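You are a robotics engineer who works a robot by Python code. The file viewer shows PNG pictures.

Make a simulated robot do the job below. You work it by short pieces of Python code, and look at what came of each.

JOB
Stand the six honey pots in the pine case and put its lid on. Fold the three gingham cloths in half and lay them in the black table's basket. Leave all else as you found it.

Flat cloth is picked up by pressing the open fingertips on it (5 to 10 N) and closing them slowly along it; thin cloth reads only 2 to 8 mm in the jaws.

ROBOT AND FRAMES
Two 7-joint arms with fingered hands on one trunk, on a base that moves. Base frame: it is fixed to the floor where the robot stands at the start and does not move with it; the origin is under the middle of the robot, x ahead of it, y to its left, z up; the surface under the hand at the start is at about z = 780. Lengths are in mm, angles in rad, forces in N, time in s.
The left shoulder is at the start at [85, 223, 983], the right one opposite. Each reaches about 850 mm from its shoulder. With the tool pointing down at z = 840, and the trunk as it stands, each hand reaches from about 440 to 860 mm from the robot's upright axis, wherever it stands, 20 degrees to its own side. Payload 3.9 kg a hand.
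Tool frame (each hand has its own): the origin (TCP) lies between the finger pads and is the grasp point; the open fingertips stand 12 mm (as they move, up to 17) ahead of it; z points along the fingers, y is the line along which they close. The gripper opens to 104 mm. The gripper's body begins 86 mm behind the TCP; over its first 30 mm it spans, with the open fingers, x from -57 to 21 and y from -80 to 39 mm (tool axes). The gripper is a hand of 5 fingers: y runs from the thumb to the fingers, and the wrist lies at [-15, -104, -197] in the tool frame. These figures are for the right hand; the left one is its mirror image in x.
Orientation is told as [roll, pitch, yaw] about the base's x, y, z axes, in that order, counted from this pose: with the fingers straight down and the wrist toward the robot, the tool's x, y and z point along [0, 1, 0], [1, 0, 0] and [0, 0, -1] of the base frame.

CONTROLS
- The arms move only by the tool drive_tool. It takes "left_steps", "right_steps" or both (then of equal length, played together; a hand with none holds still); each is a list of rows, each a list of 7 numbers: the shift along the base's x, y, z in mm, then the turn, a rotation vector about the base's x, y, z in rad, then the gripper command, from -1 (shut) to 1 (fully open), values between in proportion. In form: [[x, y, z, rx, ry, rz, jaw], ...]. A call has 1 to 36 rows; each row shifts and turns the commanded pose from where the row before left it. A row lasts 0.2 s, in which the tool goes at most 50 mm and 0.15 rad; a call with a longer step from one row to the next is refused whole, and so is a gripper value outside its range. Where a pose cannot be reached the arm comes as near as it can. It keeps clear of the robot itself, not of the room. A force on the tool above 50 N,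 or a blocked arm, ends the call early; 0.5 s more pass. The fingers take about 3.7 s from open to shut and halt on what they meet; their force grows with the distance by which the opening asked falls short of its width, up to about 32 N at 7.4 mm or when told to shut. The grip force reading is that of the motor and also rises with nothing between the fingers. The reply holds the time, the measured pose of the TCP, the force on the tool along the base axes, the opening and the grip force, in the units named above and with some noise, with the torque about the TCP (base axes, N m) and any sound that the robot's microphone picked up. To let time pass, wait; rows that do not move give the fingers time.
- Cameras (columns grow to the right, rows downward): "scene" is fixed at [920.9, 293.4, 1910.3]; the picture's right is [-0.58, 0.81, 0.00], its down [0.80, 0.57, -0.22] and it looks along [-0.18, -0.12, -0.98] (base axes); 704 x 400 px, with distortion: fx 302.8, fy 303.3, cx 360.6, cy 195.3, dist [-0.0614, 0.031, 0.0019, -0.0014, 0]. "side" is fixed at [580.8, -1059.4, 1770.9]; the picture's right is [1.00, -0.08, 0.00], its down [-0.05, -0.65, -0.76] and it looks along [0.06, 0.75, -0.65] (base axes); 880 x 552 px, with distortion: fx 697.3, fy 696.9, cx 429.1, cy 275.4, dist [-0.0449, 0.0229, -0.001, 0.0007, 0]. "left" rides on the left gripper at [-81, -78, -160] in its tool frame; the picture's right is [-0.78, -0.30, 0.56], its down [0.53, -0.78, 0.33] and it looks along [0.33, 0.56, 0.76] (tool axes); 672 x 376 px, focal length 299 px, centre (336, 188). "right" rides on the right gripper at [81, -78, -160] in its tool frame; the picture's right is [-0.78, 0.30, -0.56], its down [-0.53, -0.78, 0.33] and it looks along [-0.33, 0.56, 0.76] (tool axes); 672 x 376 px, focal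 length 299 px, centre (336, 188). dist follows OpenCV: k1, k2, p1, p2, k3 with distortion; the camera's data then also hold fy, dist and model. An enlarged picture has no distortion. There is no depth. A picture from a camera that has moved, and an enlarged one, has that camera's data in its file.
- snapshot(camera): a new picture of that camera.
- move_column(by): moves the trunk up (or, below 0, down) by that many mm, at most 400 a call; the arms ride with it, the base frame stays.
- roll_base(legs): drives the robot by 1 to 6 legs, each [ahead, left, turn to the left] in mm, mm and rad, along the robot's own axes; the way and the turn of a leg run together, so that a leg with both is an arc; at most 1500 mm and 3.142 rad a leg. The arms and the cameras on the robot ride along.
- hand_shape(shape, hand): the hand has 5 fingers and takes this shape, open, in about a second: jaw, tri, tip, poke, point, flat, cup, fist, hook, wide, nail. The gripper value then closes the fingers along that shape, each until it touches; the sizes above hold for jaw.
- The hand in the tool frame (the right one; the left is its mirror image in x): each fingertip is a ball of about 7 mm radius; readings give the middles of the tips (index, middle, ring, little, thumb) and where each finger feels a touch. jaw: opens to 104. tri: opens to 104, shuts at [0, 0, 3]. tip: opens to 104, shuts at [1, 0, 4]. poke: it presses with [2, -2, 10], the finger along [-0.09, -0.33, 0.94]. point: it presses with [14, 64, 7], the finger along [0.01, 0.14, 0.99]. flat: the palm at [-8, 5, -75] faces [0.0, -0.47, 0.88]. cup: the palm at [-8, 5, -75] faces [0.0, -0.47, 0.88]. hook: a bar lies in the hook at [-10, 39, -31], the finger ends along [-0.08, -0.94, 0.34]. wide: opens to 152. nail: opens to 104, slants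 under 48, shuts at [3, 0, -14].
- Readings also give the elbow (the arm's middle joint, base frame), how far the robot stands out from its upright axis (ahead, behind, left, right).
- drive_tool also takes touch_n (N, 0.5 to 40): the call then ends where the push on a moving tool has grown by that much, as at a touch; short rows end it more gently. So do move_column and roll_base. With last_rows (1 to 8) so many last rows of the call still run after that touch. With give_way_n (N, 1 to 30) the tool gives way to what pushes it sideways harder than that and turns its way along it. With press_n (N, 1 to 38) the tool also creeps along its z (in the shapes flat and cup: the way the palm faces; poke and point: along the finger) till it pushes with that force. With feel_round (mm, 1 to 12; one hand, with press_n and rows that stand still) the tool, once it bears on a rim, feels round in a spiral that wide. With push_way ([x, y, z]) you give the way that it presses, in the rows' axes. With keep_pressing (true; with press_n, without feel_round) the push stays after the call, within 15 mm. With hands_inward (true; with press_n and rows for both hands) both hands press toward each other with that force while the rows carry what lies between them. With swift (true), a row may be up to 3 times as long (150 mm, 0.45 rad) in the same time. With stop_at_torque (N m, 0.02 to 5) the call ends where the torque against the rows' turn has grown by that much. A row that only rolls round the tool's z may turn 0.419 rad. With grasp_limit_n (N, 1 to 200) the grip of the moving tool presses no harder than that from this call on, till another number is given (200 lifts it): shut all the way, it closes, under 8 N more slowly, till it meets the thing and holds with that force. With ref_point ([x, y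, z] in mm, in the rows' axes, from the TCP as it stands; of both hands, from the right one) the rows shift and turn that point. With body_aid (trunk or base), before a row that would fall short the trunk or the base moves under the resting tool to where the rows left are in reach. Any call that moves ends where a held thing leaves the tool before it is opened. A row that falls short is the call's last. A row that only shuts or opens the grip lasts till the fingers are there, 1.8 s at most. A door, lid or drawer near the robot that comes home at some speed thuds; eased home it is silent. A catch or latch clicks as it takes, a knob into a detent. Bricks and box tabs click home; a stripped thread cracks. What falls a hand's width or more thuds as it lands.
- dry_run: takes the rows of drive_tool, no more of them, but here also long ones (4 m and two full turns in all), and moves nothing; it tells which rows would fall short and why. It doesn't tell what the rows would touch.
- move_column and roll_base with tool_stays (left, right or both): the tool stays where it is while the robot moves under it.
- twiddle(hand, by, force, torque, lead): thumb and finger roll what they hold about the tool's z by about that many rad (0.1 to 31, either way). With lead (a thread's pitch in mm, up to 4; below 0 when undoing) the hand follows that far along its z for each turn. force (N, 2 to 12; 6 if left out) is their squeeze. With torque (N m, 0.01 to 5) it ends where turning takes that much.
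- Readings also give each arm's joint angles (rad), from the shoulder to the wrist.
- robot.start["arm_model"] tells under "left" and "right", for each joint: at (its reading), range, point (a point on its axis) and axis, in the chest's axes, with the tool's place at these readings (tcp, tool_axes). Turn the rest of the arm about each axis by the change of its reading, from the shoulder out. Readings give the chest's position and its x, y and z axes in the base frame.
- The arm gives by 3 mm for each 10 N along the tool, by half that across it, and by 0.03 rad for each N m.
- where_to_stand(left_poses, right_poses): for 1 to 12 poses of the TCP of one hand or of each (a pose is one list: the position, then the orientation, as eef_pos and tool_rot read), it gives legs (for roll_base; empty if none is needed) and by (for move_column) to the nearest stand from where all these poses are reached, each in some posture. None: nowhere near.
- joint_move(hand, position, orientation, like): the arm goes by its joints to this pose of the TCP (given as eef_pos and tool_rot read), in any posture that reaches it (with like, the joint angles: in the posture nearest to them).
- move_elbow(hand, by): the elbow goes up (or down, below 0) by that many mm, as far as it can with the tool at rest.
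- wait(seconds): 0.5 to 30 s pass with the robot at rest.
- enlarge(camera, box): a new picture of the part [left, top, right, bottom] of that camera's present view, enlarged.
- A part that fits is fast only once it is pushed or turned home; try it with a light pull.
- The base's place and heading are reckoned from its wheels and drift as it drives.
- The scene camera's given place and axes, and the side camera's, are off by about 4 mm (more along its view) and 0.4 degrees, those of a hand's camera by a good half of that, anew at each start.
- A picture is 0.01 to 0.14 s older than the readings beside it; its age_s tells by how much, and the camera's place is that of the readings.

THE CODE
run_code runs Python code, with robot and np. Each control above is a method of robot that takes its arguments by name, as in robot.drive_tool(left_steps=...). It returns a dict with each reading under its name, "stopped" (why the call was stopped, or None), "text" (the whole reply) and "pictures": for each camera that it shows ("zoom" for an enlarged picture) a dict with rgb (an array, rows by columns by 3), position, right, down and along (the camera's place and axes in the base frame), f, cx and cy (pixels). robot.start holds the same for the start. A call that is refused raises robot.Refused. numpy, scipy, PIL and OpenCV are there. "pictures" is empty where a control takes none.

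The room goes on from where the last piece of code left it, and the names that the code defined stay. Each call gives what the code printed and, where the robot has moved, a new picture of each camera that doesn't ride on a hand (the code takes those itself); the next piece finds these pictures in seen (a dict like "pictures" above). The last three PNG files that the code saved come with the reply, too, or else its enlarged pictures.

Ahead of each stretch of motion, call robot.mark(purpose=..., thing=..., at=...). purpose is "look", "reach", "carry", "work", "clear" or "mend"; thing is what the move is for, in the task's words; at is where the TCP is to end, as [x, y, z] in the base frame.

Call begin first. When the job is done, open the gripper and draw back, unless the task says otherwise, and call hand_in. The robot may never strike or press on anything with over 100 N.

Request:
begin()

```text
The code runs in /workdir/runs/start0.
t: 0.0
left_eef_pos: [397.4, 374.4, 942.9]
left_tool_rot: [-0.002, 0.002, -0.002]
left_contact_force: [0.0, 0.0, 0.0]
left_moment: [0.0, 0.0, 0.0]
left_finger_gap: 103.8
left_grip_force: 0.1
left_shape: jaw
left_fingertips: [[-6.2, 58.2, 2.5], [11.1, 59.2, 3.5], [28.3, 60.2, -0.8], [43.3, 57.3, -18.0], [0.4, -58.8, 2.0]]
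left_joint angles: [0.6, 1.393, 0.396, 2.265, 1.491, -1.74, 0.625]
left_elbow: [119.0, 547.0, 941.0]
right_eef_pos: [434.3, -42.8, 950.7]
right_tool_rot: [0.0, 0.005, 0.002]
right_contact_force: [0.0, 0.0, 0.0]
right_moment: [0.0, 0.0, 0.0]
right_finger_gap: 103.8
right_grip_force: 0.0
right_shape: jaw
right_fingertips: [[6.3, 58.7, 2.8], [-10.9, 59.0, 3.9], [-28.3, 59.5, 0.0], [-43.0, 56.2, -19.3], [0.6, -58.9, 2.5]]
right_joint angles: [2.269, 0.49, -1.424, 2.157, -1.702, 1.709, -1.497]
right_elbow: [354.0, -360.0, 1111.0]
trunk travel left (down, up): [-117.0, 274.0]
robot x, y, heading: [-1.7, 2.2, 0.0]
stands out: [510.0, 440.0, 620.0, 420.0]
chest position: [47.8, 1.5, 1001.4]
chest axes: [[0.9645, -0.0004, -0.2642], [0.0, 1.0, -0.0015], [0.2642, 0.0014, 0.9645]]
at 0 s; pictures: scene, side
```

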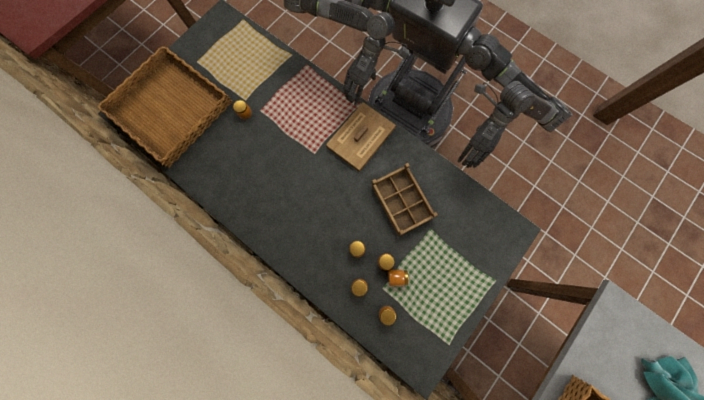

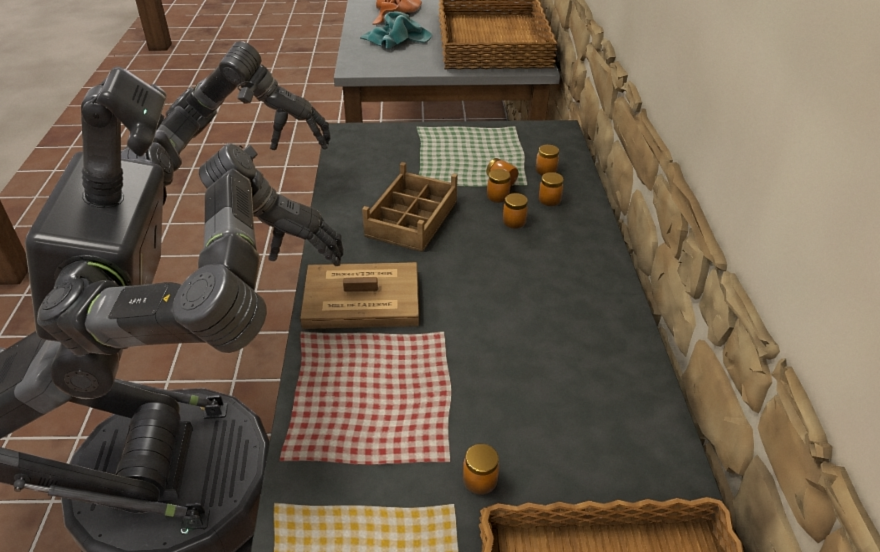

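```python
import numpy as np, cv2, json
from PIL import Image
S=robot.start
print(S.keys())
for k,v in S['pictures'].items():
    print(k,{a:(b if a!='rgb' else b.shape) for a,b in v.items()})
print(json.dumps(S['arm_model'],default=lambda o:o.tolist() if hasattr(o,'tolist') else str(o)))
Z={}
def zoom(cam,box,name):
    r=robot.enlarge(camera=cam,box=box)
    p=r['pictures']['zoom']; Z[name]=p
    Image.fromarray(p['rgb']).save(name+'.png')
    print(name,{a:(b if a!='rgb' else b.shape) for a,b in p.items()})
    return p
zoom('side',[340,110,600,270],'s_case')
zoom('scene',[320,150,500,350],'c_case')
zoom('side',[270,240,470,360],'s_lid')
```

```text
dict_keys(['stopped', 'text', 't', 'left_eef_pos', 'left_tool_rot', 'left_contact_force', 'left_moment', 'left_finger_gap', 'left_grip_force', 'left_shape', 'left_fingertips', 'left_joint angles', 'left_elbow', 'right_eef_pos', 'right_tool_rot', 'right_contact_force', 'right_moment', 'right_finger_gap', 'right_grip_force', 'right_shape', 'right_fingertips', 'right_joint angles', 'right_elbow', 'trunk travel left (down, up)', 'robot x, y, heading', 'stands out', 'chest position', 'chest axes', 'pictures', 'arm_model'])
scene {'position': array([ 920.9,  293.4, 1910.3]), 'right': array([-0.5805,  0.8143,  0.    ]), 'down': array([ 0.7952,  0.5669, -0.2151]), 'along': array([-0.1752, -0.1249, -0.9766]), 'f': 302.8, 'cx': 360.6, 'cy': 195.3, 'fy': 303.3, 'dist': array([-0.0614,  0.031 ,  0.0019, -0.0014,  0.    ]), 'model': 'radial', 'age_s': 0.061, 'rgb': (400, 704, 3)}
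right {'position': array([ 357.8,   38.3, 1110.9]), 'right': array([ 0.2999, -0.7745,  0.557 ]), 'down': array([-0.7773, -0.537 , -0.328 ]), 'along': array([ 0.5531, -0.3345, -0.763 ]), 'f': 299.0, 'cx': 336.0, 'cy': 188.0, 'age_s': 0.022, 'rgb': (376, 672, 3)}
left {'position': array([ 319.8,  293.9, 1102.8]), 'right': array([-0.2975, -0.7777, -0.5539]), 'down': array([-0.7769,  0.5344, -0.333 ]), 'along': array([ 0.5549,  0.3312, -0.7632]), 'f': 299.0, 'cx': 336.0, 'cy': 188.0, 'age_s': 0.046, 'rgb': (376, 672, 3)}
side {'position': array([  580.8, -1059.4,  1770.9]), 'right': array([ 0.9966, -0.0826,  0.    ]), 'down': array([-0.0541, -0.6526, -0.7558]), 'along': array([ 0.0624,  0.7532, -0.6548]), 'f': 697.3, 'cx': 429.1, 'cy': 275.4, 'fy': 696.9, 'dist': array([-0.0449,  0.0229, -0.001 ,  0.0007,  0.    ]), 'model': 'radial', 'age_s': 0.096, 'rgb': (552, 880, 3)}
{"left": {"at": [0.60127, 1.39207, 0.39549, 2.26561, 1.49103, -1.74027, 0.62535], "range": [[-1.15192, 2.96706], [-0.40143, 2.56563], [-2.56563, 2.56563], [0.03491, 2.51327], [-2.86234, 2.86234], [-2.00713, 2.00713], [-3.00197, 3.00197]], "point": [[40.4, 152.1, -7.7], [40.4, 221.6, -7.6], [50.3, 318.3, -21.8], [84.2, 545.4, -38.4], [127.0, 505.4, 41.2], [199.9, 386.5, 192.3], [243.5, 386.5, 158.7]], "axis": [[0.0004, -1.0, -0.0014], [0.8237, -0.0005, 0.567], [-0.1004, -0.9843, 0.145], [0.8323, -0.163, -0.5299], [-0.3545, 0.5783, -0.7348], [-0.3585, -0.8098, -0.4644], [-0.7914, -0.0002, 0.6113]], "slides": [false, false, false, false, false, false, false], "tcp": [352.8, 371.6, 29.6], "tool_axes": [[0.0008, 1.0, 0.0014], [0.9645, -0.0012, 0.2642], [0.2642, 0.0011, -0.9645]]}, "right": {"at": [2.26823, 0.49079, -1.42436, 2.15775, -1.7017, 1.7092, -1.49819], "range": [[-1.15192, 2.96706], [-0.40143, 2.56563],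 [-2.56563, 2.56563], [0.03491, 2.51327], [-2.86234, 2.86234], [-2.00713, 2.00713], [-3.00197, 3.00197]], "point": [[40.5, -155.0, -8.1], [40.6, -224.5, -8.2], [106.9, -270.9, 47.5], [267.0, -361.7, 185.8], [266.2, -264.3, 202.7], [234.2, -61.3, 208.8], [277.7, -61.1, 175.1]], "axis": [[0.0004, -1.0, -0.0014], [0.6435, 0.0014, -0.7654], [0.6752, -0.4719, 0.5669], [-0.6892, -0.1299, 0.7128], [-0.1552, 0.9874, 0.0299], [-0.6117, -0.0723, -0.7878], [0.7897, 0.0029, -0.6135]], "slides": [false, false, false, false, false, false, false], "tcp": [386.6, -45.6, 45.8], "tool_axes": [[-0.0021, 1.0, 0.002], [0.9652, 0.0015, 0.2615], [0.2615, 0.0025, -0.9652]]}}
s_case {'position': array([  580.8, -1059.4,  1770.9]), 'right': array([ 0.9966, -0.0826,  0.    ]), 'down': array([-0.0541, -0.6526, -0.7558]), 'along': array([ 0.0624,  0.7532, -0.6548]), 'f': 2352.1, 'cx': 301.4, 'cy': 563.2, 'age_s': 0.096, 'rgb': (548, 880, 3)}
c_case {'position': array([ 920.9,  293.4, 1910.3]), 'right': array([-0.5805,  0.8143,  0.    ]), 'down': array([ 0.7952,  0.5669, -0.2151]), 'along': array([-0.1752, -0.1249, -0.9766]), 'f': 590.0, 'cx': 252.8, 'cy': 89.6, 'age_s': 0.061, 'rgb': (397, 704, 3)}
s_lid {'position': array([  580.8, -1059.4,  1770.9]), 'right': array([ 0.9966, -0.0826,  0.    ]), 'down': array([-0.0541, -0.6526, -0.7558]), 'along': array([ 0.0624,  0.7532, -0.6548]), 'f': 3058.4, 'cx': 700.3, 'cy': 165.5, 'age_s': 0.096, 'rgb': (548, 880, 3)}
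at 0 s; pictures: s_case.png, c_case.png, s_lid.png
```

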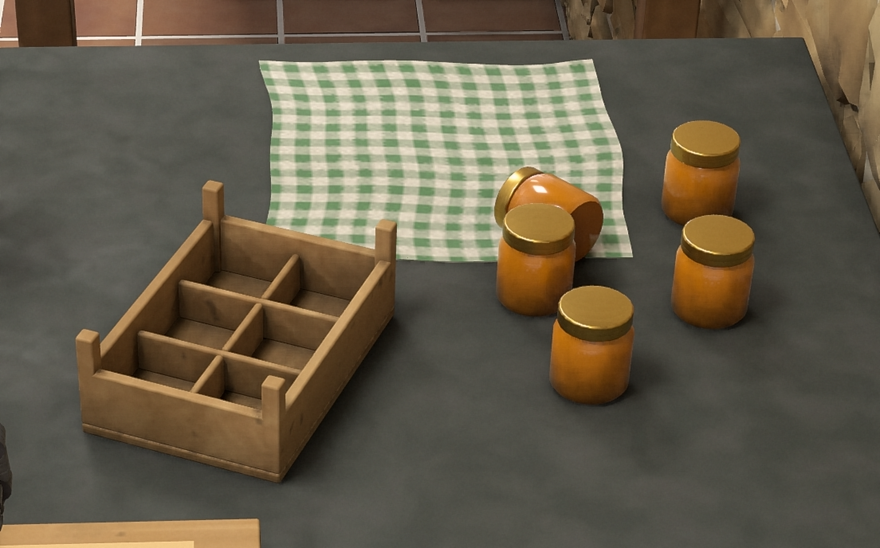

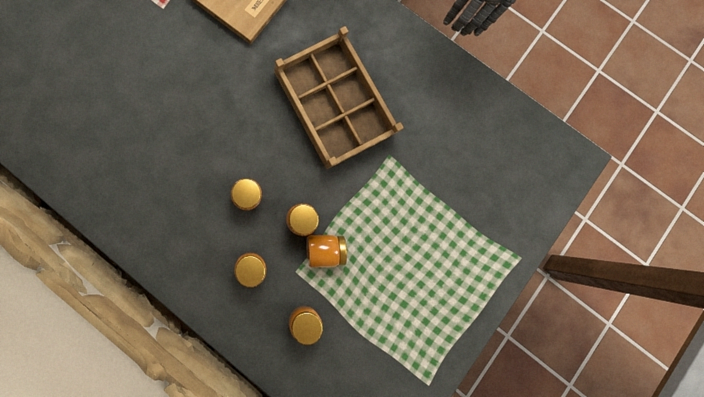

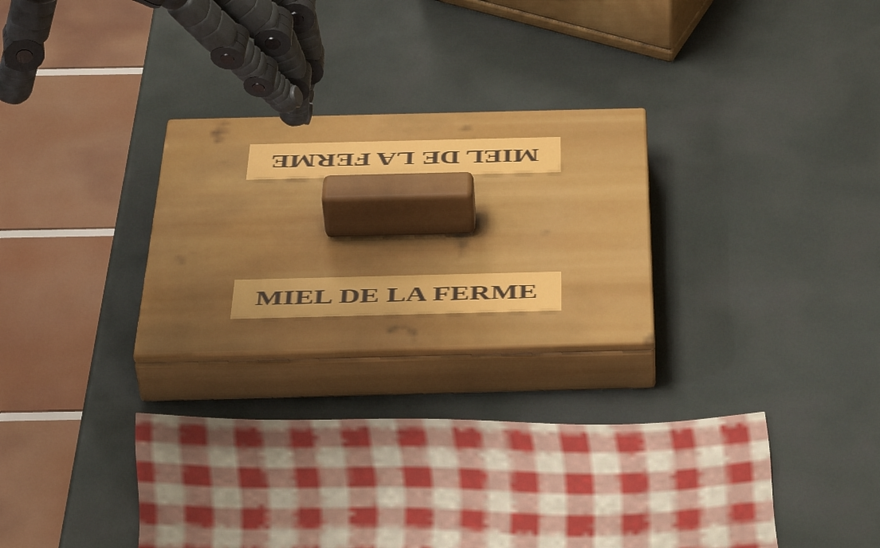

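```python
for c in ['left','right']:
    p=robot.snapshot(camera=c)['pictures'][c]; Z['start_'+c]=p
    Image.fromarray(p['rgb']).resize((1344,752),Image.LANCZOS).save('start_'+c+'.png')
zoom('scene',[80,0,400,182],'c_far')
```

```text
c_far {'position': array([ 920.9,  293.4, 1910.3]), 'right': array([-0.5805,  0.8143,  0.    ]), 'down': array([ 0.7952,  0.5669, -0.2151]), 'along': array([-0.1752, -0.1249, -0.9766]), 'f': 640.0, 'cx': 614.0, 'cy': 424.9, 'age_s': 0.061, 'rgb': (397, 704, 3)}
at 0 s; pictures: start_left.png, start_right.png, c_far.png
```

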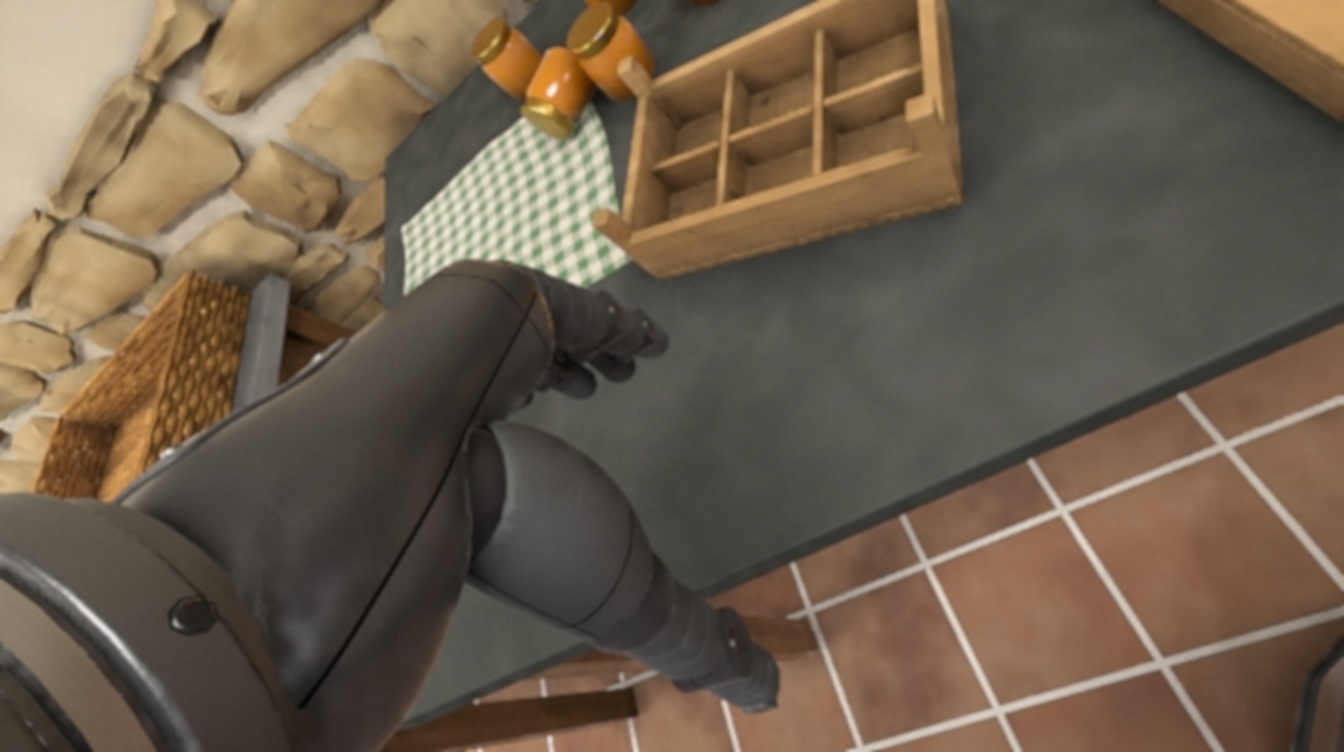

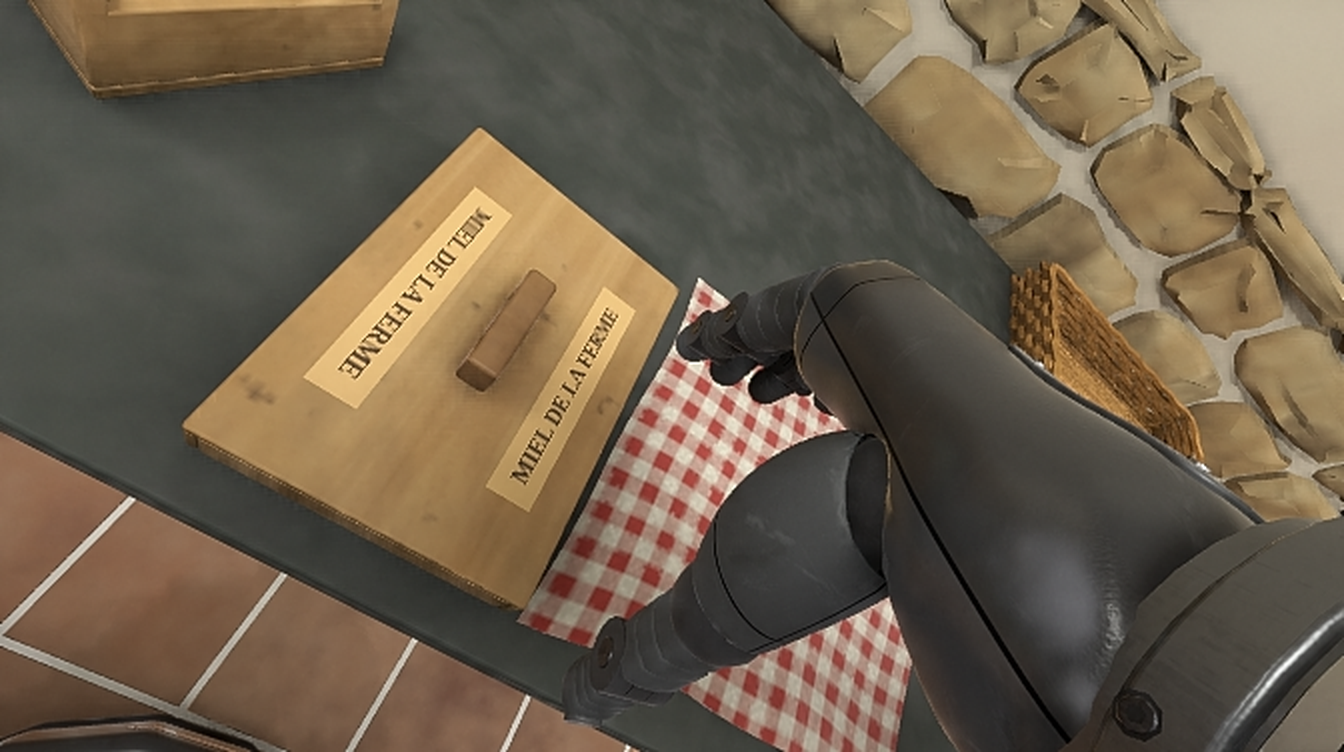

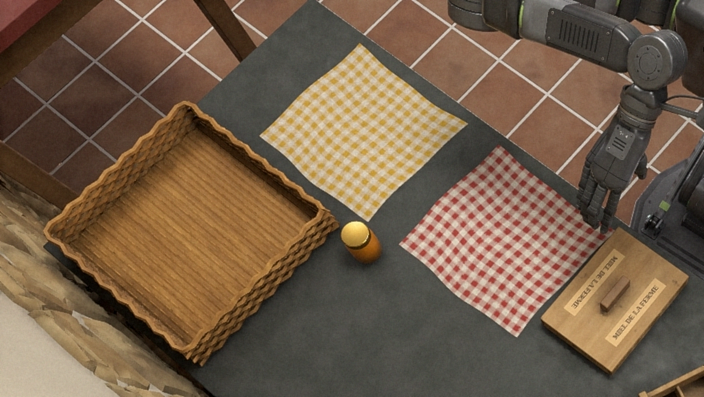

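```python
from scipy.spatial.transform import Rotation as Rot
from scipy.optimize import least_squares
def ray(p,u,v):
    f=p['f']; fy=p.get('fy',f)
    if p.get('dist') is not None and np.any(p.get('dist')):
        K=np.array([[f,0,p['cx']],[0,fy,p['cy']],[0,0,1]])
        x,y=cv2.undistortPoints(np.array([[[u,v]]],float),K,np.array(p['dist'],float))[0,0]
    else: x,y=(u-p['cx'])/f,(v-p['cy'])/fy
    d=np.array(p['right'])*x+np.array(p['down'])*y+np.array(p['along'])
    return np.array(p['position'],float),d/np.linalg.norm(d)
def onz(p,u,v,z):
    o,d=ray(p,u,v); return o+d*(z-o[2])/d[2]
def proj(p,X):
    X=np.atleast_2d(np.array(X,float))-p['position']
    c=np.stack([X@p['right'],X@p['down'],X@p['along']],1)
    x,y=c[:,0]/c[:,2],c[:,1]/c[:,2]
    if p.get('dist') is not None:
        k1,k2,p1,p2,k3=p['dist']; r2=x*x+y*y; k=1+k1*r2+k2*r2*r2+k3*r2**3
        x,y=x*k+2*p1*x*y+p2*(r2+2*x*x), y*k+p1*(r2+2*y*y)+2*p2*x*y
    return np.stack([p['f']*x+p['cx'],p.get('fy',p['f'])*y+p['cy']],1)
def tri(obs):
    A=np.zeros((3,3));b=np.zeros(3);rs=[]
    for p,u,v in obs:
        o,d=ray(p,u,v);M=np.eye(3)-np.outer(d,d);A+=M;b+=M@o;rs.append((o,M))
    X=np.linalg.solve(A,b)
    return X.round(1),[round(float(np.linalg.norm(M@(X-o))),1) for o,M in rs]
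np.set_printoptions(precision=1,suppress=True,linewidth=160)
def zoom(cam,box,name,save=True):
    r=robot.enlarge(camera=cam,box=box)
    p=r['pictures']['zoom']; Z[name]=p
    if save: Image.fromarray(p['rgb']).save(name+'.png')
    return p
zoom('side',[340,155,490,255],'s_case2')
zoom('scene',[345,158,475,240],'c_case2')
zoom('scene',[305,232,465,332],'c_pots')
```

```text
at 0 s; pictures: s_case2.png, c_case2.png, c_pots.png
```

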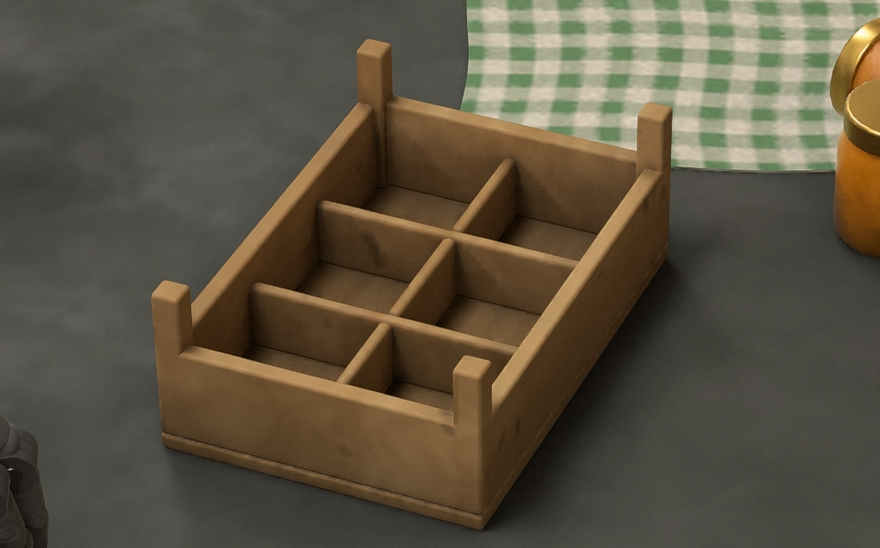

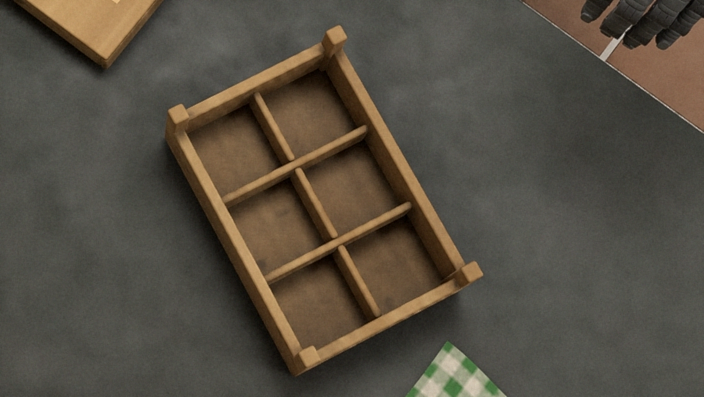

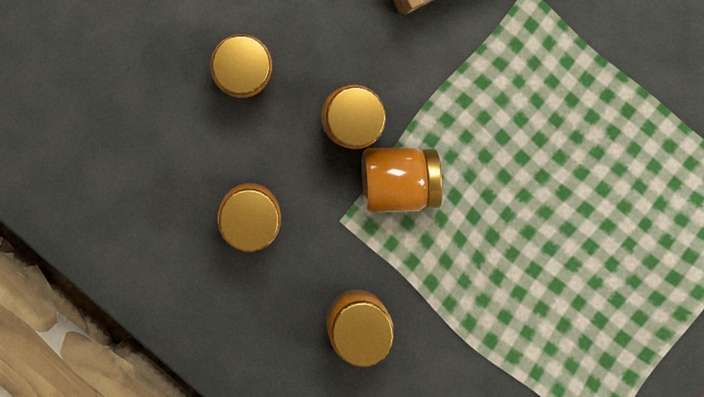

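```python
s=Z['s_case2'];c=Z['c_case2'];L=Z['start_left'];Rr=Z['start_right']
posts={'nearR(xmin,ymin)':((171,290),(337,34)),'xmax,ymin':((472,365),(179,113)),'xmax,ymax':((656,109),(309,355)),'xmin,ymax':((374,46),(474,270))}
for k,(a,b) in posts.items(): print(k,tri([(s,*a),(c,*b)]))
print('div1',tri([(s,392,319),(c,296,165)]))
print('div2',tri([(s,452,234),(c,338,241)]))
print('bottom corner xmax,ymin',onz(s,483,530,780), 'xmin ymin',onz(s,163,445,780),'xmax,ymax',onz(s,668,258,780))
print('left cam posts', tri([(s,656,109),(c,309,355),(L,626/2,66/2)]), tri([(s,374,46),(c,474,270),(L,601/2,217/2)]),tri([(s,171,290),(c,337,34),(L,918/2,105/2)]))
s1=Z['s_case'];cp=Z['c_pots']
pots={'A':((595,307),(241,65)),'B':((538,224),(356,116)),'C':((718,235),(249,221)),'D':((705,139),(363,334))}
for k,(a,b) in pots.items(): print(k,tri([(s1,*a),(cp,*b)]))
cc=Z['c_case']
print('green corners',tri([(s1,259,60),(cc,521,259)]),tri([(s1,592,59),(cc,428,385)]),tri([(s1,633,257),(cc,296,271)]))
sl=Z['s_lid'];cf=Z['c_far']
print('red',tri([(sl,766,411),(cf,516,337)]),tri([(sl,766,411),(cf,516,337),(Rr,699/2,278/2)]),tri([(sl,136,413),(Rr,517/2,622/2)]))
print('lid',tri([(sl,644,108),(cf,610,372),(Rr,479/2,127/2)]),tri([(sl,168,120),(cf,689,273),(Rr,183/2,427/2)]),tri([(sl,654,345),(cf,541,319),(Rr,679/2,289/2)]),tri([(sl,134,356),(cf,617,226)]))
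zoom('side',[260,320,520,482],'s_red')
zoom('side',[420,420,640,552],'s_pot6')
zoom('side',[460,135,580,235],'s_pots')
```

```text
nearR(xmin,ymin) (array([543.1, 231.4, 860.9]), [2.0, 2.0])
xmax,ymin (array([662.8, 169.4, 860.7]), [1.6, 1.6])
xmax,ymax (array([756.6, 349. , 861.4]), [1.7, 1.7])
xmin,ymax (array([635.9, 412.5, 860.8]), [2.4, 2.4])
div1 (array([634.7, 261.6, 819. ]), [2.1, 2.1])
div2 (array([665. , 321. , 819.9]), [1.5, 1.5])
bottom corner xmax,ymin [667.8 163.2 780. ] xmin ymin [536.8 231.6 780. ] xmax,ymax [765.9 351.1 780. ]
left cam posts (array([756.3, 347.2, 860.6]), [2.2, 2.6, 3.1]) (array([636.2, 409.3, 861.8]), [1.9, 4.3, 3.7]) (array([543.5, 229.6, 862.6]), [1.9, 2.8, 1.7])
A (array([891.7, 257.3, 845. ]), [0.7, 0.7])
B (array([869.2, 365.7, 844. ]), [1.1, 1.1])
C (array([996. , 340.6, 844. ]), [0.7, 0.7])
D (array([1014.9,  473.1,  843.5]), [0.8, 0.8])
green corners (array([692.5, 737. , 780.7]), [0.9, 0.9]) (array([974.5, 709.4, 783.8]), [1.2, 1.2]) (array([952. , 410.9, 781.5]), [2.2, 2.2])
red (array([689.5, -95.8, 785. ]), [0.9, 0.9]) (array([689.3, -95.9, 784.6]), [1.0, 0.8, 0.4]) (array([407. , -72.9, 783.8]), [0.3, 0.3])
lid (array([648.5,  90.4, 810.4]), [0.2, 0.2, 0.2]) (array([414.1,  98.4, 814.9]), [3.3, 4.2, 1.1]) (array([640.8, -73.1, 809.6]), [1.3, 2.4, 1.7]) (array([408.8, -65.3, 812.7]), [0.7, 0.7])
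at 0 s; pictures: s_red.png, s_pot6.png, s_pots.png
```

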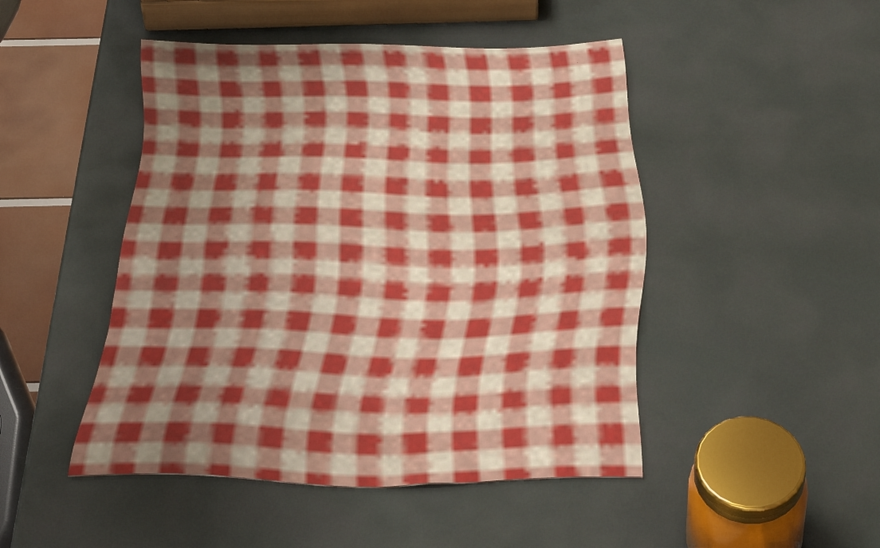

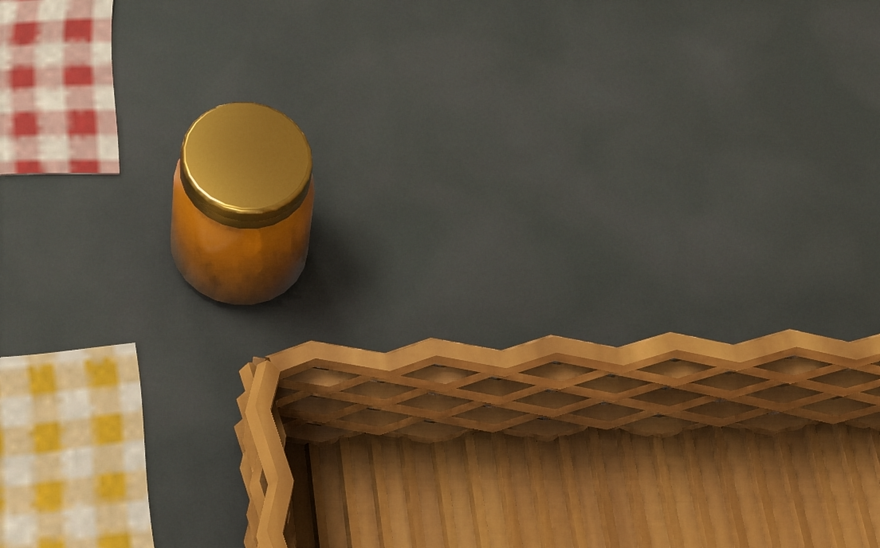

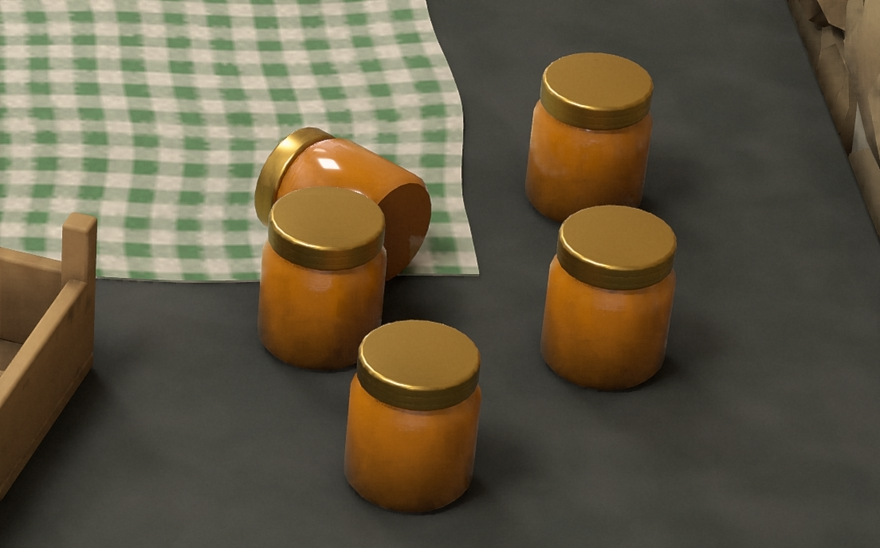

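```python
sp=Z['s_pots'];s6=Z['s_pot6'];sr=Z['s_red']
print('pot6',tri([(s6,247,157),(cf,355.5,233.5)]))
for nm,p,a,b,z in [('A cap',sp,(358,357),(481,357),844),('A body',sp,(346,440),(479,440),808),('A body scene',cp,(210,67),(273,67),826),('capscene',cp,(213,65),(269,65),844),('6cap',s6,(181,157),(313,157),844),('6body',s6,(171,215),(313,215),810)]:
    print(nm,np.linalg.norm(onz(p,*a,z)-onz(p,*b,z)))
print('lying', [onz(cp,*q,810) for q in [(365,148),(365,211),(441,150),(441,208),(364,180),(442,179),(427,179)]])
print('red',[onz(cf,*q,783) for q in [(498,145),(399,243),(516,337)]],[onz(sr,*q,783) for q in [(141,39),(622,39),(643,477),(69,476)]])
print('yellow',[onz(cf,*q,783) for q in [(360,42),(467,124),(368,221),(260,135)]], onz(s6,135,343,783))
print('green',[onz(cc,*q,783) for q in [(391,155),(521,259),(428,385),(296,271)]])
print('basket corner',tri([(s6,260,365),(cf,333,216)]))
sd=S['pictures']['side'];sc=S['pictures']['scene']
print('basket corner2',tri([(sd,718,502),(cf,192,352)]))
for z in (850,):print('basket rim',[onz(cf,*q,z) for q in [(187,103),(333,216),(192,352),(46,232)]])
print('basket floor',[onz(cf,*q,788) for q in [(197,127),(319,218),(190,340)]])
print('table',[onz(sc,*q,780) for q in [(221,0),(540,230),(428,397),(100,110)]],[onz(sd,*q,780) for q in [(328,122),(578,121),(254,550),(735,540)]])
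zoom('left',[220,0,500,157],'l_case')
zoom('right',[70,40,390,330],'r_lid')
zoom('scene',[90,35,250,175],'c_basket')
```

```text
pot6 (array([ 714. , -434.5,  845.6]), [1.5, 1.5])
A cap 52.26432898828436
A body 57.06730616573499
A body scene 57.092238107571085
capscene 49.924148957750646
6cap 51.938607042081024
6body 56.864697701353606
lying [array([885.1, 391. , 810. ]), array([930.4, 421.9, 810. ]), array([846.6, 448. , 810. ]), array([888.7, 476. , 810. ]), array([908.7, 406. , 810. ]), array([867.2, 462.8, 810. ]), array([875.1, 451.8, 810. ])]
red [array([ 387.3, -371.4,  783. ]), array([ 667. , -395.7,  783. ]), array([688.2, -96.4, 783. ])] [array([406.9, -71.6, 783. ]), array([690. , -95.1, 783. ]), array([ 670.6, -396.1,  783. ]), array([ 388.5, -372.2,  783. ])]
yellow [array([ 361.8, -753.2,  783. ]), array([ 385.6, -451.5,  783. ]), array([ 665.9, -474.4,  783. ]), array([ 646.1, -773.5,  783. ])] [ 668.4 -474.6  783. ]
green [array([669.6, 438.4, 783. ]), array([692.1, 736.4, 783. ]), array([973.5, 710. , 783. ]), array([949.9, 411.3, 783. ])]
basket corner (array([ 707.9, -509.4,  821.2]), [3.2, 3.2])
basket corner2 (array([1057.8, -533.7,  829. ]), [4.2, 4.2])
basket rim [array([ 691.5, -870.6,  850. ]), array([ 710.5, -487.4,  850. ]), array([1051.2, -515.6,  850. ]), array([1037.6, -891. ,  850. ])]
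basket floor [array([ 706.9, -883.8,  788. ]), array([ 717.1, -552.3,  788. ]), array([1043.9, -582.1,  788. ])]
table [array([ 340.2, -908.9,  780. ]), array([430.8, 782.8, 780. ]), array([1154.4,  742.1,  780. ]), array([1053. , -956.2,  780. ])] [array([437.4, 786.7, 780. ]), array([1166.7,  732.7,  780. ]), array([ 360.9, -526.2,  780. ]), array([1088.2, -572. ,  780. ])]
at 0 s; pictures: l_case.png, r_lid.png, c_basket.png
```

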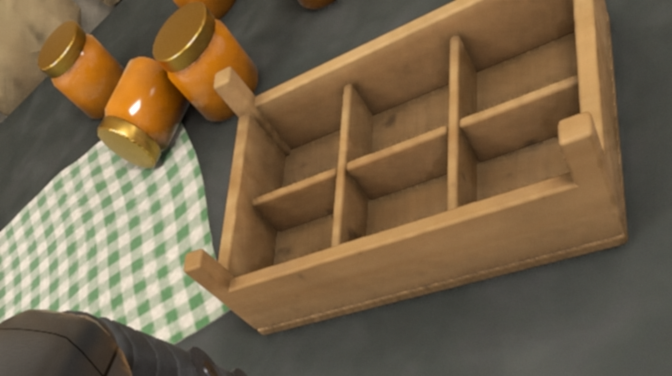

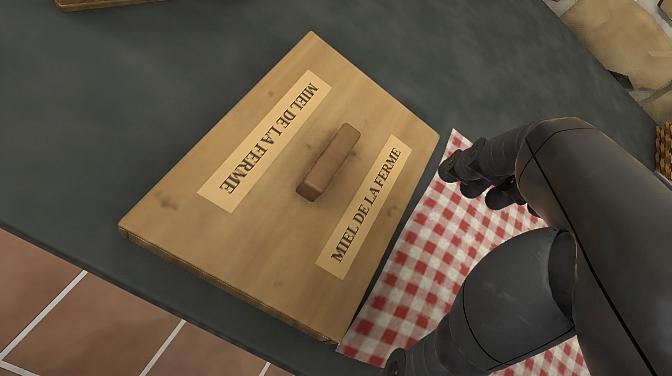

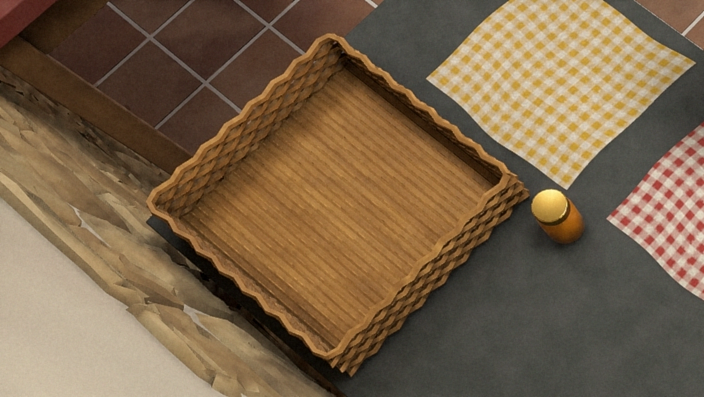

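```python
cb=Z['c_basket']
print('basket rim corner',tri([(s6,262,362),(cb,511,177)]), tri([(sd,719,502),(cb,334,358)]))
for z in (860,):print('basket rim',[onz(cb,*q,z) for q in [(329,37),(511,177),(334,358),(150,203)]])
print('floor',[onz(cb,*q,788) for q in [(341,68),(500,190),(178,218)]])
for z in (150,200,250,300): print(z,[onz(sd,*q,z) for q in [(63,495),(268,460),(190,388)]])
def P(x,y,z,r=0,p=0,yw=0): return [float(x),float(y),float(z),float(r),float(p),float(yw)]
r=robot.where_to_stand(left_poses=[P(1015,473,845),P(996,341,845),P(869,366,845),P(710,335,850,0,0,-0.48),P(651,365,850,0,0,0.31)],right_poses=[P(892,257,845,0,0,.3),P(590,246,850,0,0,-0.48),P(649,216,850,0,0,0.31),P(528,12,830,0,0,1.5)])
print(r['text'])
r=robot.where_to_stand(right_poses=[P(714,-434,843),P(714,-434,930)]);print(r['text'])
r=robot.dry_run(right_steps=[[280,-391,-20,0,0,0,1],[0,0,-88,0,0,0,1],[0,0,90,0,0,0,1],[-124,680,0,0,0,1.09,1],[0,0,-80,0,0,0,1]]);print(r['text'])
zoom('side',[0,40,400,552],'s_robot')
zoom('scene',[270,0,590,182],'c_robot')
```

```text
basket rim corner (array([ 709.8, -516.5,  834.3]), [0.4, 0.4]) (array([1059.1, -535.9,  832.4]), [2.7, 2.7])
basket rim [array([ 697.5, -862.3,  860. ]), array([ 714.4, -497.1,  860. ]), array([1053.1, -513.3,  860. ]), array([1036. , -879.5,  860. ])]
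floor [array([ 711.7, -887.9,  788. ]), array([ 726. , -550.5,  788. ]), array([1037. , -908.2,  788. ])]
150 [array([-298.5,    3.5,  150. ]), array([232.9,  73.3, 150. ]), array([-24.7, 348.1, 150. ])]
200 [array([-271.4,  -29.3,  200. ]), array([243.7,  38.3, 200. ]), array([ -6.1, 304.7, 200. ])]
250 [array([-244.3,  -62.1,  250. ]), array([254.4,   3.4, 250. ]), array([ 12.6, 261.3, 250. ])]
300 [array([-217.2,  -94.9,  300. ]), array([265.1, -31.5, 300. ]), array([ 31.3, 217.8, 300. ])]
legs: [[375.0, 300.0, 0.0], [0.0, 0.0, -0.262]]
by: 200.0
legs: [[75.0, -75.0, 0.0]]
by: 0.0
right hand would fall short: row 1, 2, 3, 4, 5 (row 1: joint 7 at its end (1 is at the shoulder); short by 15.0 mm and 0.0 rad; another posture of the arm reaches the last pose; with body_aid the robot looks for a place from which the rows are in reach)
right fingertips at the last pose, as now bent (base frame): [[611.0, 299.0, 849.0], [626.0, 292.0, 848.0], [641.0, 285.0, 852.0], [654.0, 276.0, 871.0], [562.0, 193.0, 850.0]]
at 0 s; pictures: scene, side, s_robot.png, c_robot.png
```

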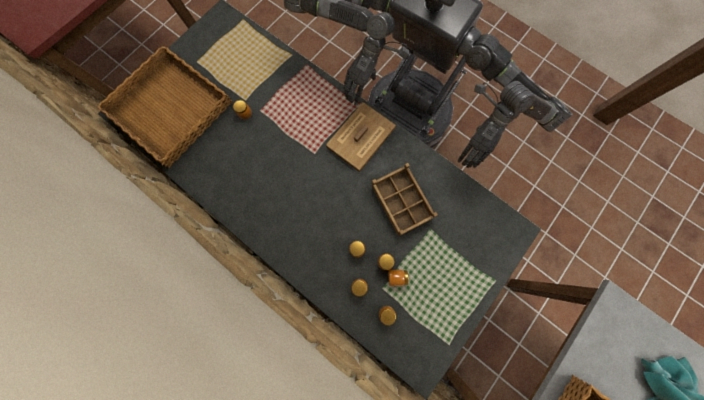

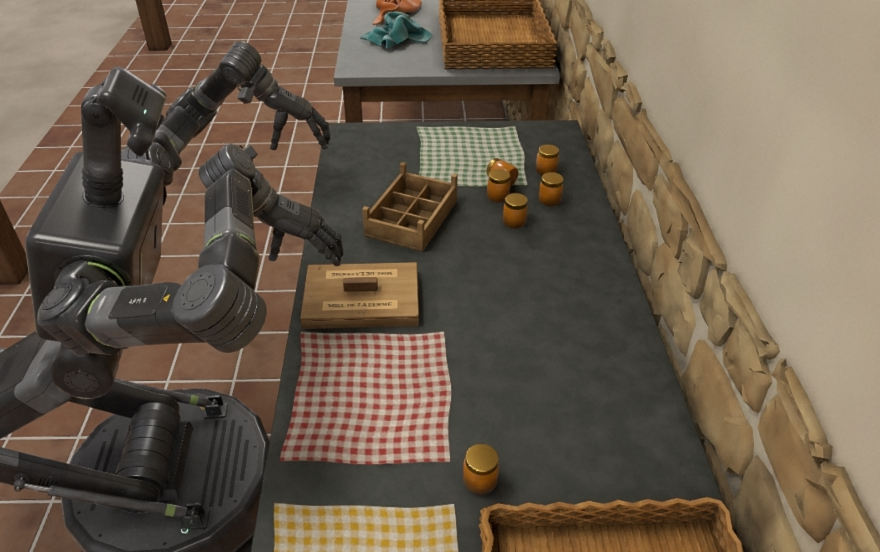

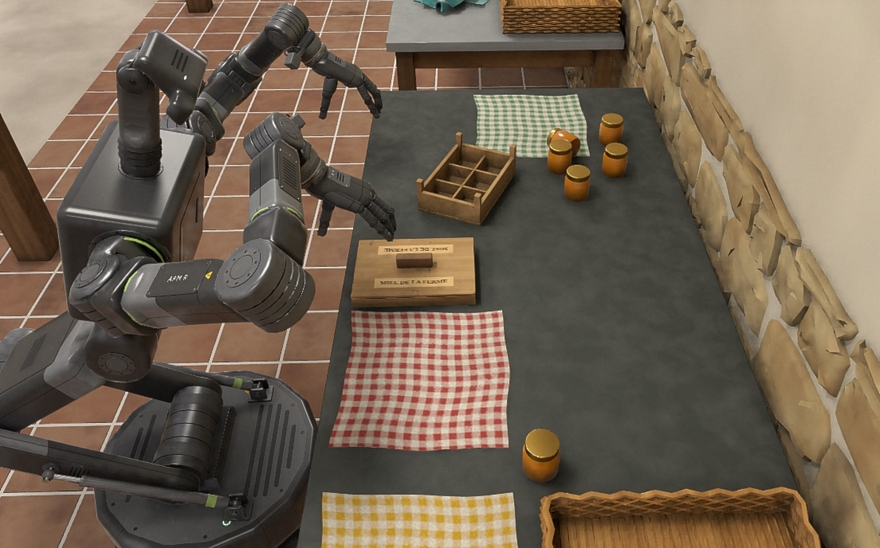

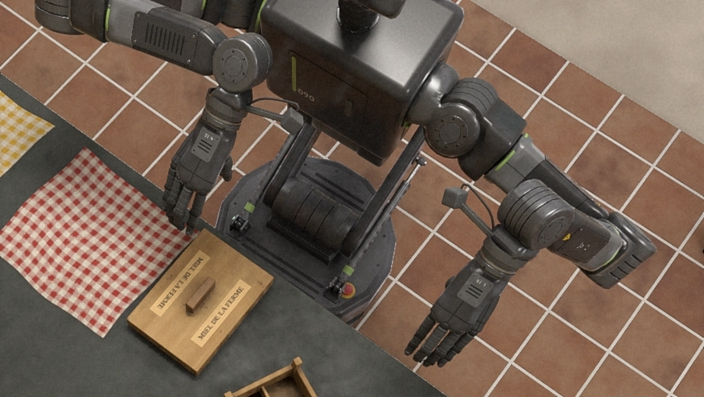

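```python
print('basket rim',[onz(cb,*q,833) for q in [(329,37),(511,177),(334,358),(150,203)]])
AM=S['arm_model']
R0=np.array([[0,1,0],[1,0,0],[0,0,-1.]]).T
def rpy2R(r,p,y): return Rot.from_euler('xyz',[r,p,y]).as_matrix()@R0
def R2rpy(R): return Rot.from_matrix(R@R0.T).as_euler('xyz')
def rotv(v): return Rot.from_rotvec(v).as_matrix()
def rodr(a,t):
    K=np.array([[0,-a[2],a[1]],[a[2],0,-a[0]],[-a[1],a[0],0]]);return np.eye(3)+np.sin(t)*K+(1-np.cos(t))*K@K
for h in AM:
    m=AM[h]; m['A']=np.array(m['axis'])/np.linalg.norm(m['axis'],axis=1)[:,None]; m['Pt']=np.array(m['point']); m['rg']=np.array(m['range'])
def fk(h,q,full=False):
    m=AM[h];R=np.eye(3);t=np.zeros(3);pts=[];axs=[]
    for i in range(7):
        pts.append(R@m['Pt'][i]+t);axs.append(R@m['A'][i])
        Ri=rodr(m['A'][i],q[i]-m['at'][i]);t=R@(m['Pt'][i]-Ri@m['Pt'][i])+t;R=R@Ri
    p=R@np.array(m['tcp'])+t;Rt=R@np.array(m['tool_axes']).T
    return (p,Rt,np.array(pts),np.array(axs)) if full else (p,Rt)
def chest(st): return np.array(st['chest position'],float),np.array(st['chest axes'],float).T
def ik(h,p,R,ch,q0,n=60):
    c,C=ch;pc=C.T@(np.array(p)-c);Rc=C.T@R;q=np.array(q0,float);rg=AM[h]['rg']
    for it in range(n):
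        pp,RR,pts,axs=fk(h,q,True)
        e=np.r_[(pc-pp)/300,Rot.from_matrix(Rc@RR.T).as_rotvec()]
        if np.linalg.norm(e)<1e-3:break
        J=np.vstack([np.cross(axs,pp-pts).T/300,axs.T])
        dq=J.T@np.linalg.solve(J@J.T+0.003*np.eye(6),e)
        dq*=min(1,0.4/np.abs(dq).max());q=np.clip(q+dq,rg[:,0]+.03,rg[:,1]-.03)
    return q,np.linalg.norm(e[:3])*300,np.linalg.norm(e[3:]),(C@pts.T).T+c
for h in('left','right'):
    p,R,pts,axs=fk(h,S[h+'_joint angles'],True);c,C=chest(S);print(h,C@p+c,R2rpy(C@R));print((C@pts.T).T+c)
    print('zero',fk(h,np.zeros(7),True)[2:],fk(h,np.zeros(7))[0])
rng=np.random.default_rng(0)
def sols(h,p,R,ch,n=40):
    out=[];rg=AM[h]['rg']
    for i in range(n):
        q,e,er,pts=ik(h,p,R,ch,rng.uniform(rg[:,0],rg[:,1]))
        if e<1 and er<.01: out.append((q,pts))
    return out
np.set_printoptions(precision=2)
for q,pts in sols('right',[714,-434,843],rpy2R(0,0,-0.3),chest(S),30): print(q,pts[3])
```

```text
basket rim [array([ 691.7, -892. ,  833. ]), array([ 709.1, -517.4,  833. ]), array([1056.5, -534.1,  833. ]), array([1039. , -909.6,  833. ])]
left [395.9 373.3 936.1] [ 0.  0. -0.]
[[  84.7  153.6  983.1]
 [  84.8  223.1  983.1]
 [  90.5  319.8  966.7]
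 [ 118.7  546.9  941.5]
 [ 181.1  507.  1007. ]
 [ 291.6  388.3 1133.5]
 [ 324.7  388.3 1089.6]]
zero (array([[  40.4,  152.1,   -7.7],
       [  40.4,  221.6,   -7.6],
       [  40.6,  221.8, -105.9],
       [  60.9,  222.1, -335.2],
       [  41.1,  222.3, -432. ],
       [  41.4,  222.6, -637.6],
       [  41.5,  222.7, -692.7]]), array([[ 0., -1., -0.],
       [ 1.,  0.,  0.],
       [-0., -0.,  1.],
       [ 0., -1., -0.],
       [-0., -0.,  1.],
       [ 0., -1., -0.],
       [-0., -0.,  1.]])) [   6.4  207.9 -858.2]
right [432.9 -43.8 944. ] [0. 0. 0.]
[[  84.7 -153.5  983.1]
 [  84.8 -223.   983.1]
 [ 163.5 -269.3 1019.5]
 [ 354.4 -359.8 1110.9]
 [ 358.1 -262.4 1127.3]
 [ 328.8  -59.4 1141.3]
 [ 361.9  -59.2 1097.4]]
zero (array([[  40.5, -155. ,   -8.1],
       [  40.5, -224.5,   -8.3],
       [  40.7, -224.4, -106.5],
       [  61.1, -224.1, -335.8],
       [  41.2, -223.9, -432.7],
       [  41.5, -223.8, -638.2],
       [  41.6, -223.6, -693.3]]), array([[ 0., -1., -0.],
       [-1., -0., -0.],
       [ 0.,  0., -1.],
       [ 0., -1., -0.],
       [ 0.,  0., -1.],
       [ 0., -1., -0.],
       [ 0.,  0., -1.]])) [   6.6 -208.4 -858.7]
[ 2.11 -0.13  1.9   1.07 -1.54 -0.94 -0.73] [ 401.28 -199.21 1066.71]
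[ 2.15 -0.11  1.98  1.07 -1.61 -0.89 -0.73] [ 398.39 -203.72 1078.02]
[ 1.51  0.7  -0.62  1.07 -2.44  1.43 -2.79] [ 333.95 -425.49  914.97]
[ 1.59  0.77 -0.84  1.07 -2.29  1.36 -2.72] [ 326.22 -440.24  935.72]
[-0.72  2.48  0.51  1.07 -1.14  0.69 -2.61] [ 315.69 -415.73 1114.34]
[-0.76  2.44  0.61  1.07  1.89 -0.74  0.56] [ 313.62 -424.79 1103.94]
[ 1.41  0.54 -0.25  1.07  0.41 -1.53  0.18] [ 351.47 -387.04  884.63]
[ 1.49  0.68 -0.57  1.07  0.67 -1.45  0.33] [ 335.99 -421.31  910.33]
[ 1.7  -0.1   1.09  1.07  2.27  1.35  2.59] [ 410.78 -208.1   948.14]
[ 1.45  0.62 -0.42  1.07 -2.59  1.49 -2.88] [ 342.87 -406.64  897.13]
[-1.12  2.28  1.43  1.07  1.34 -1.07  0.58] [ 310.11 -458.38 1022.03]
[ 2.25 -0.06  2.19  1.07 -1.83 -0.77 -0.7 ] [ 389.39 -219.96 1105.32]
[-1.12  2.28  1.43  1.07  1.34 -1.07  0.58] [ 310.11 -458.38 1022.03]
at 0 s; pictures: none, as the robot has not moved
```

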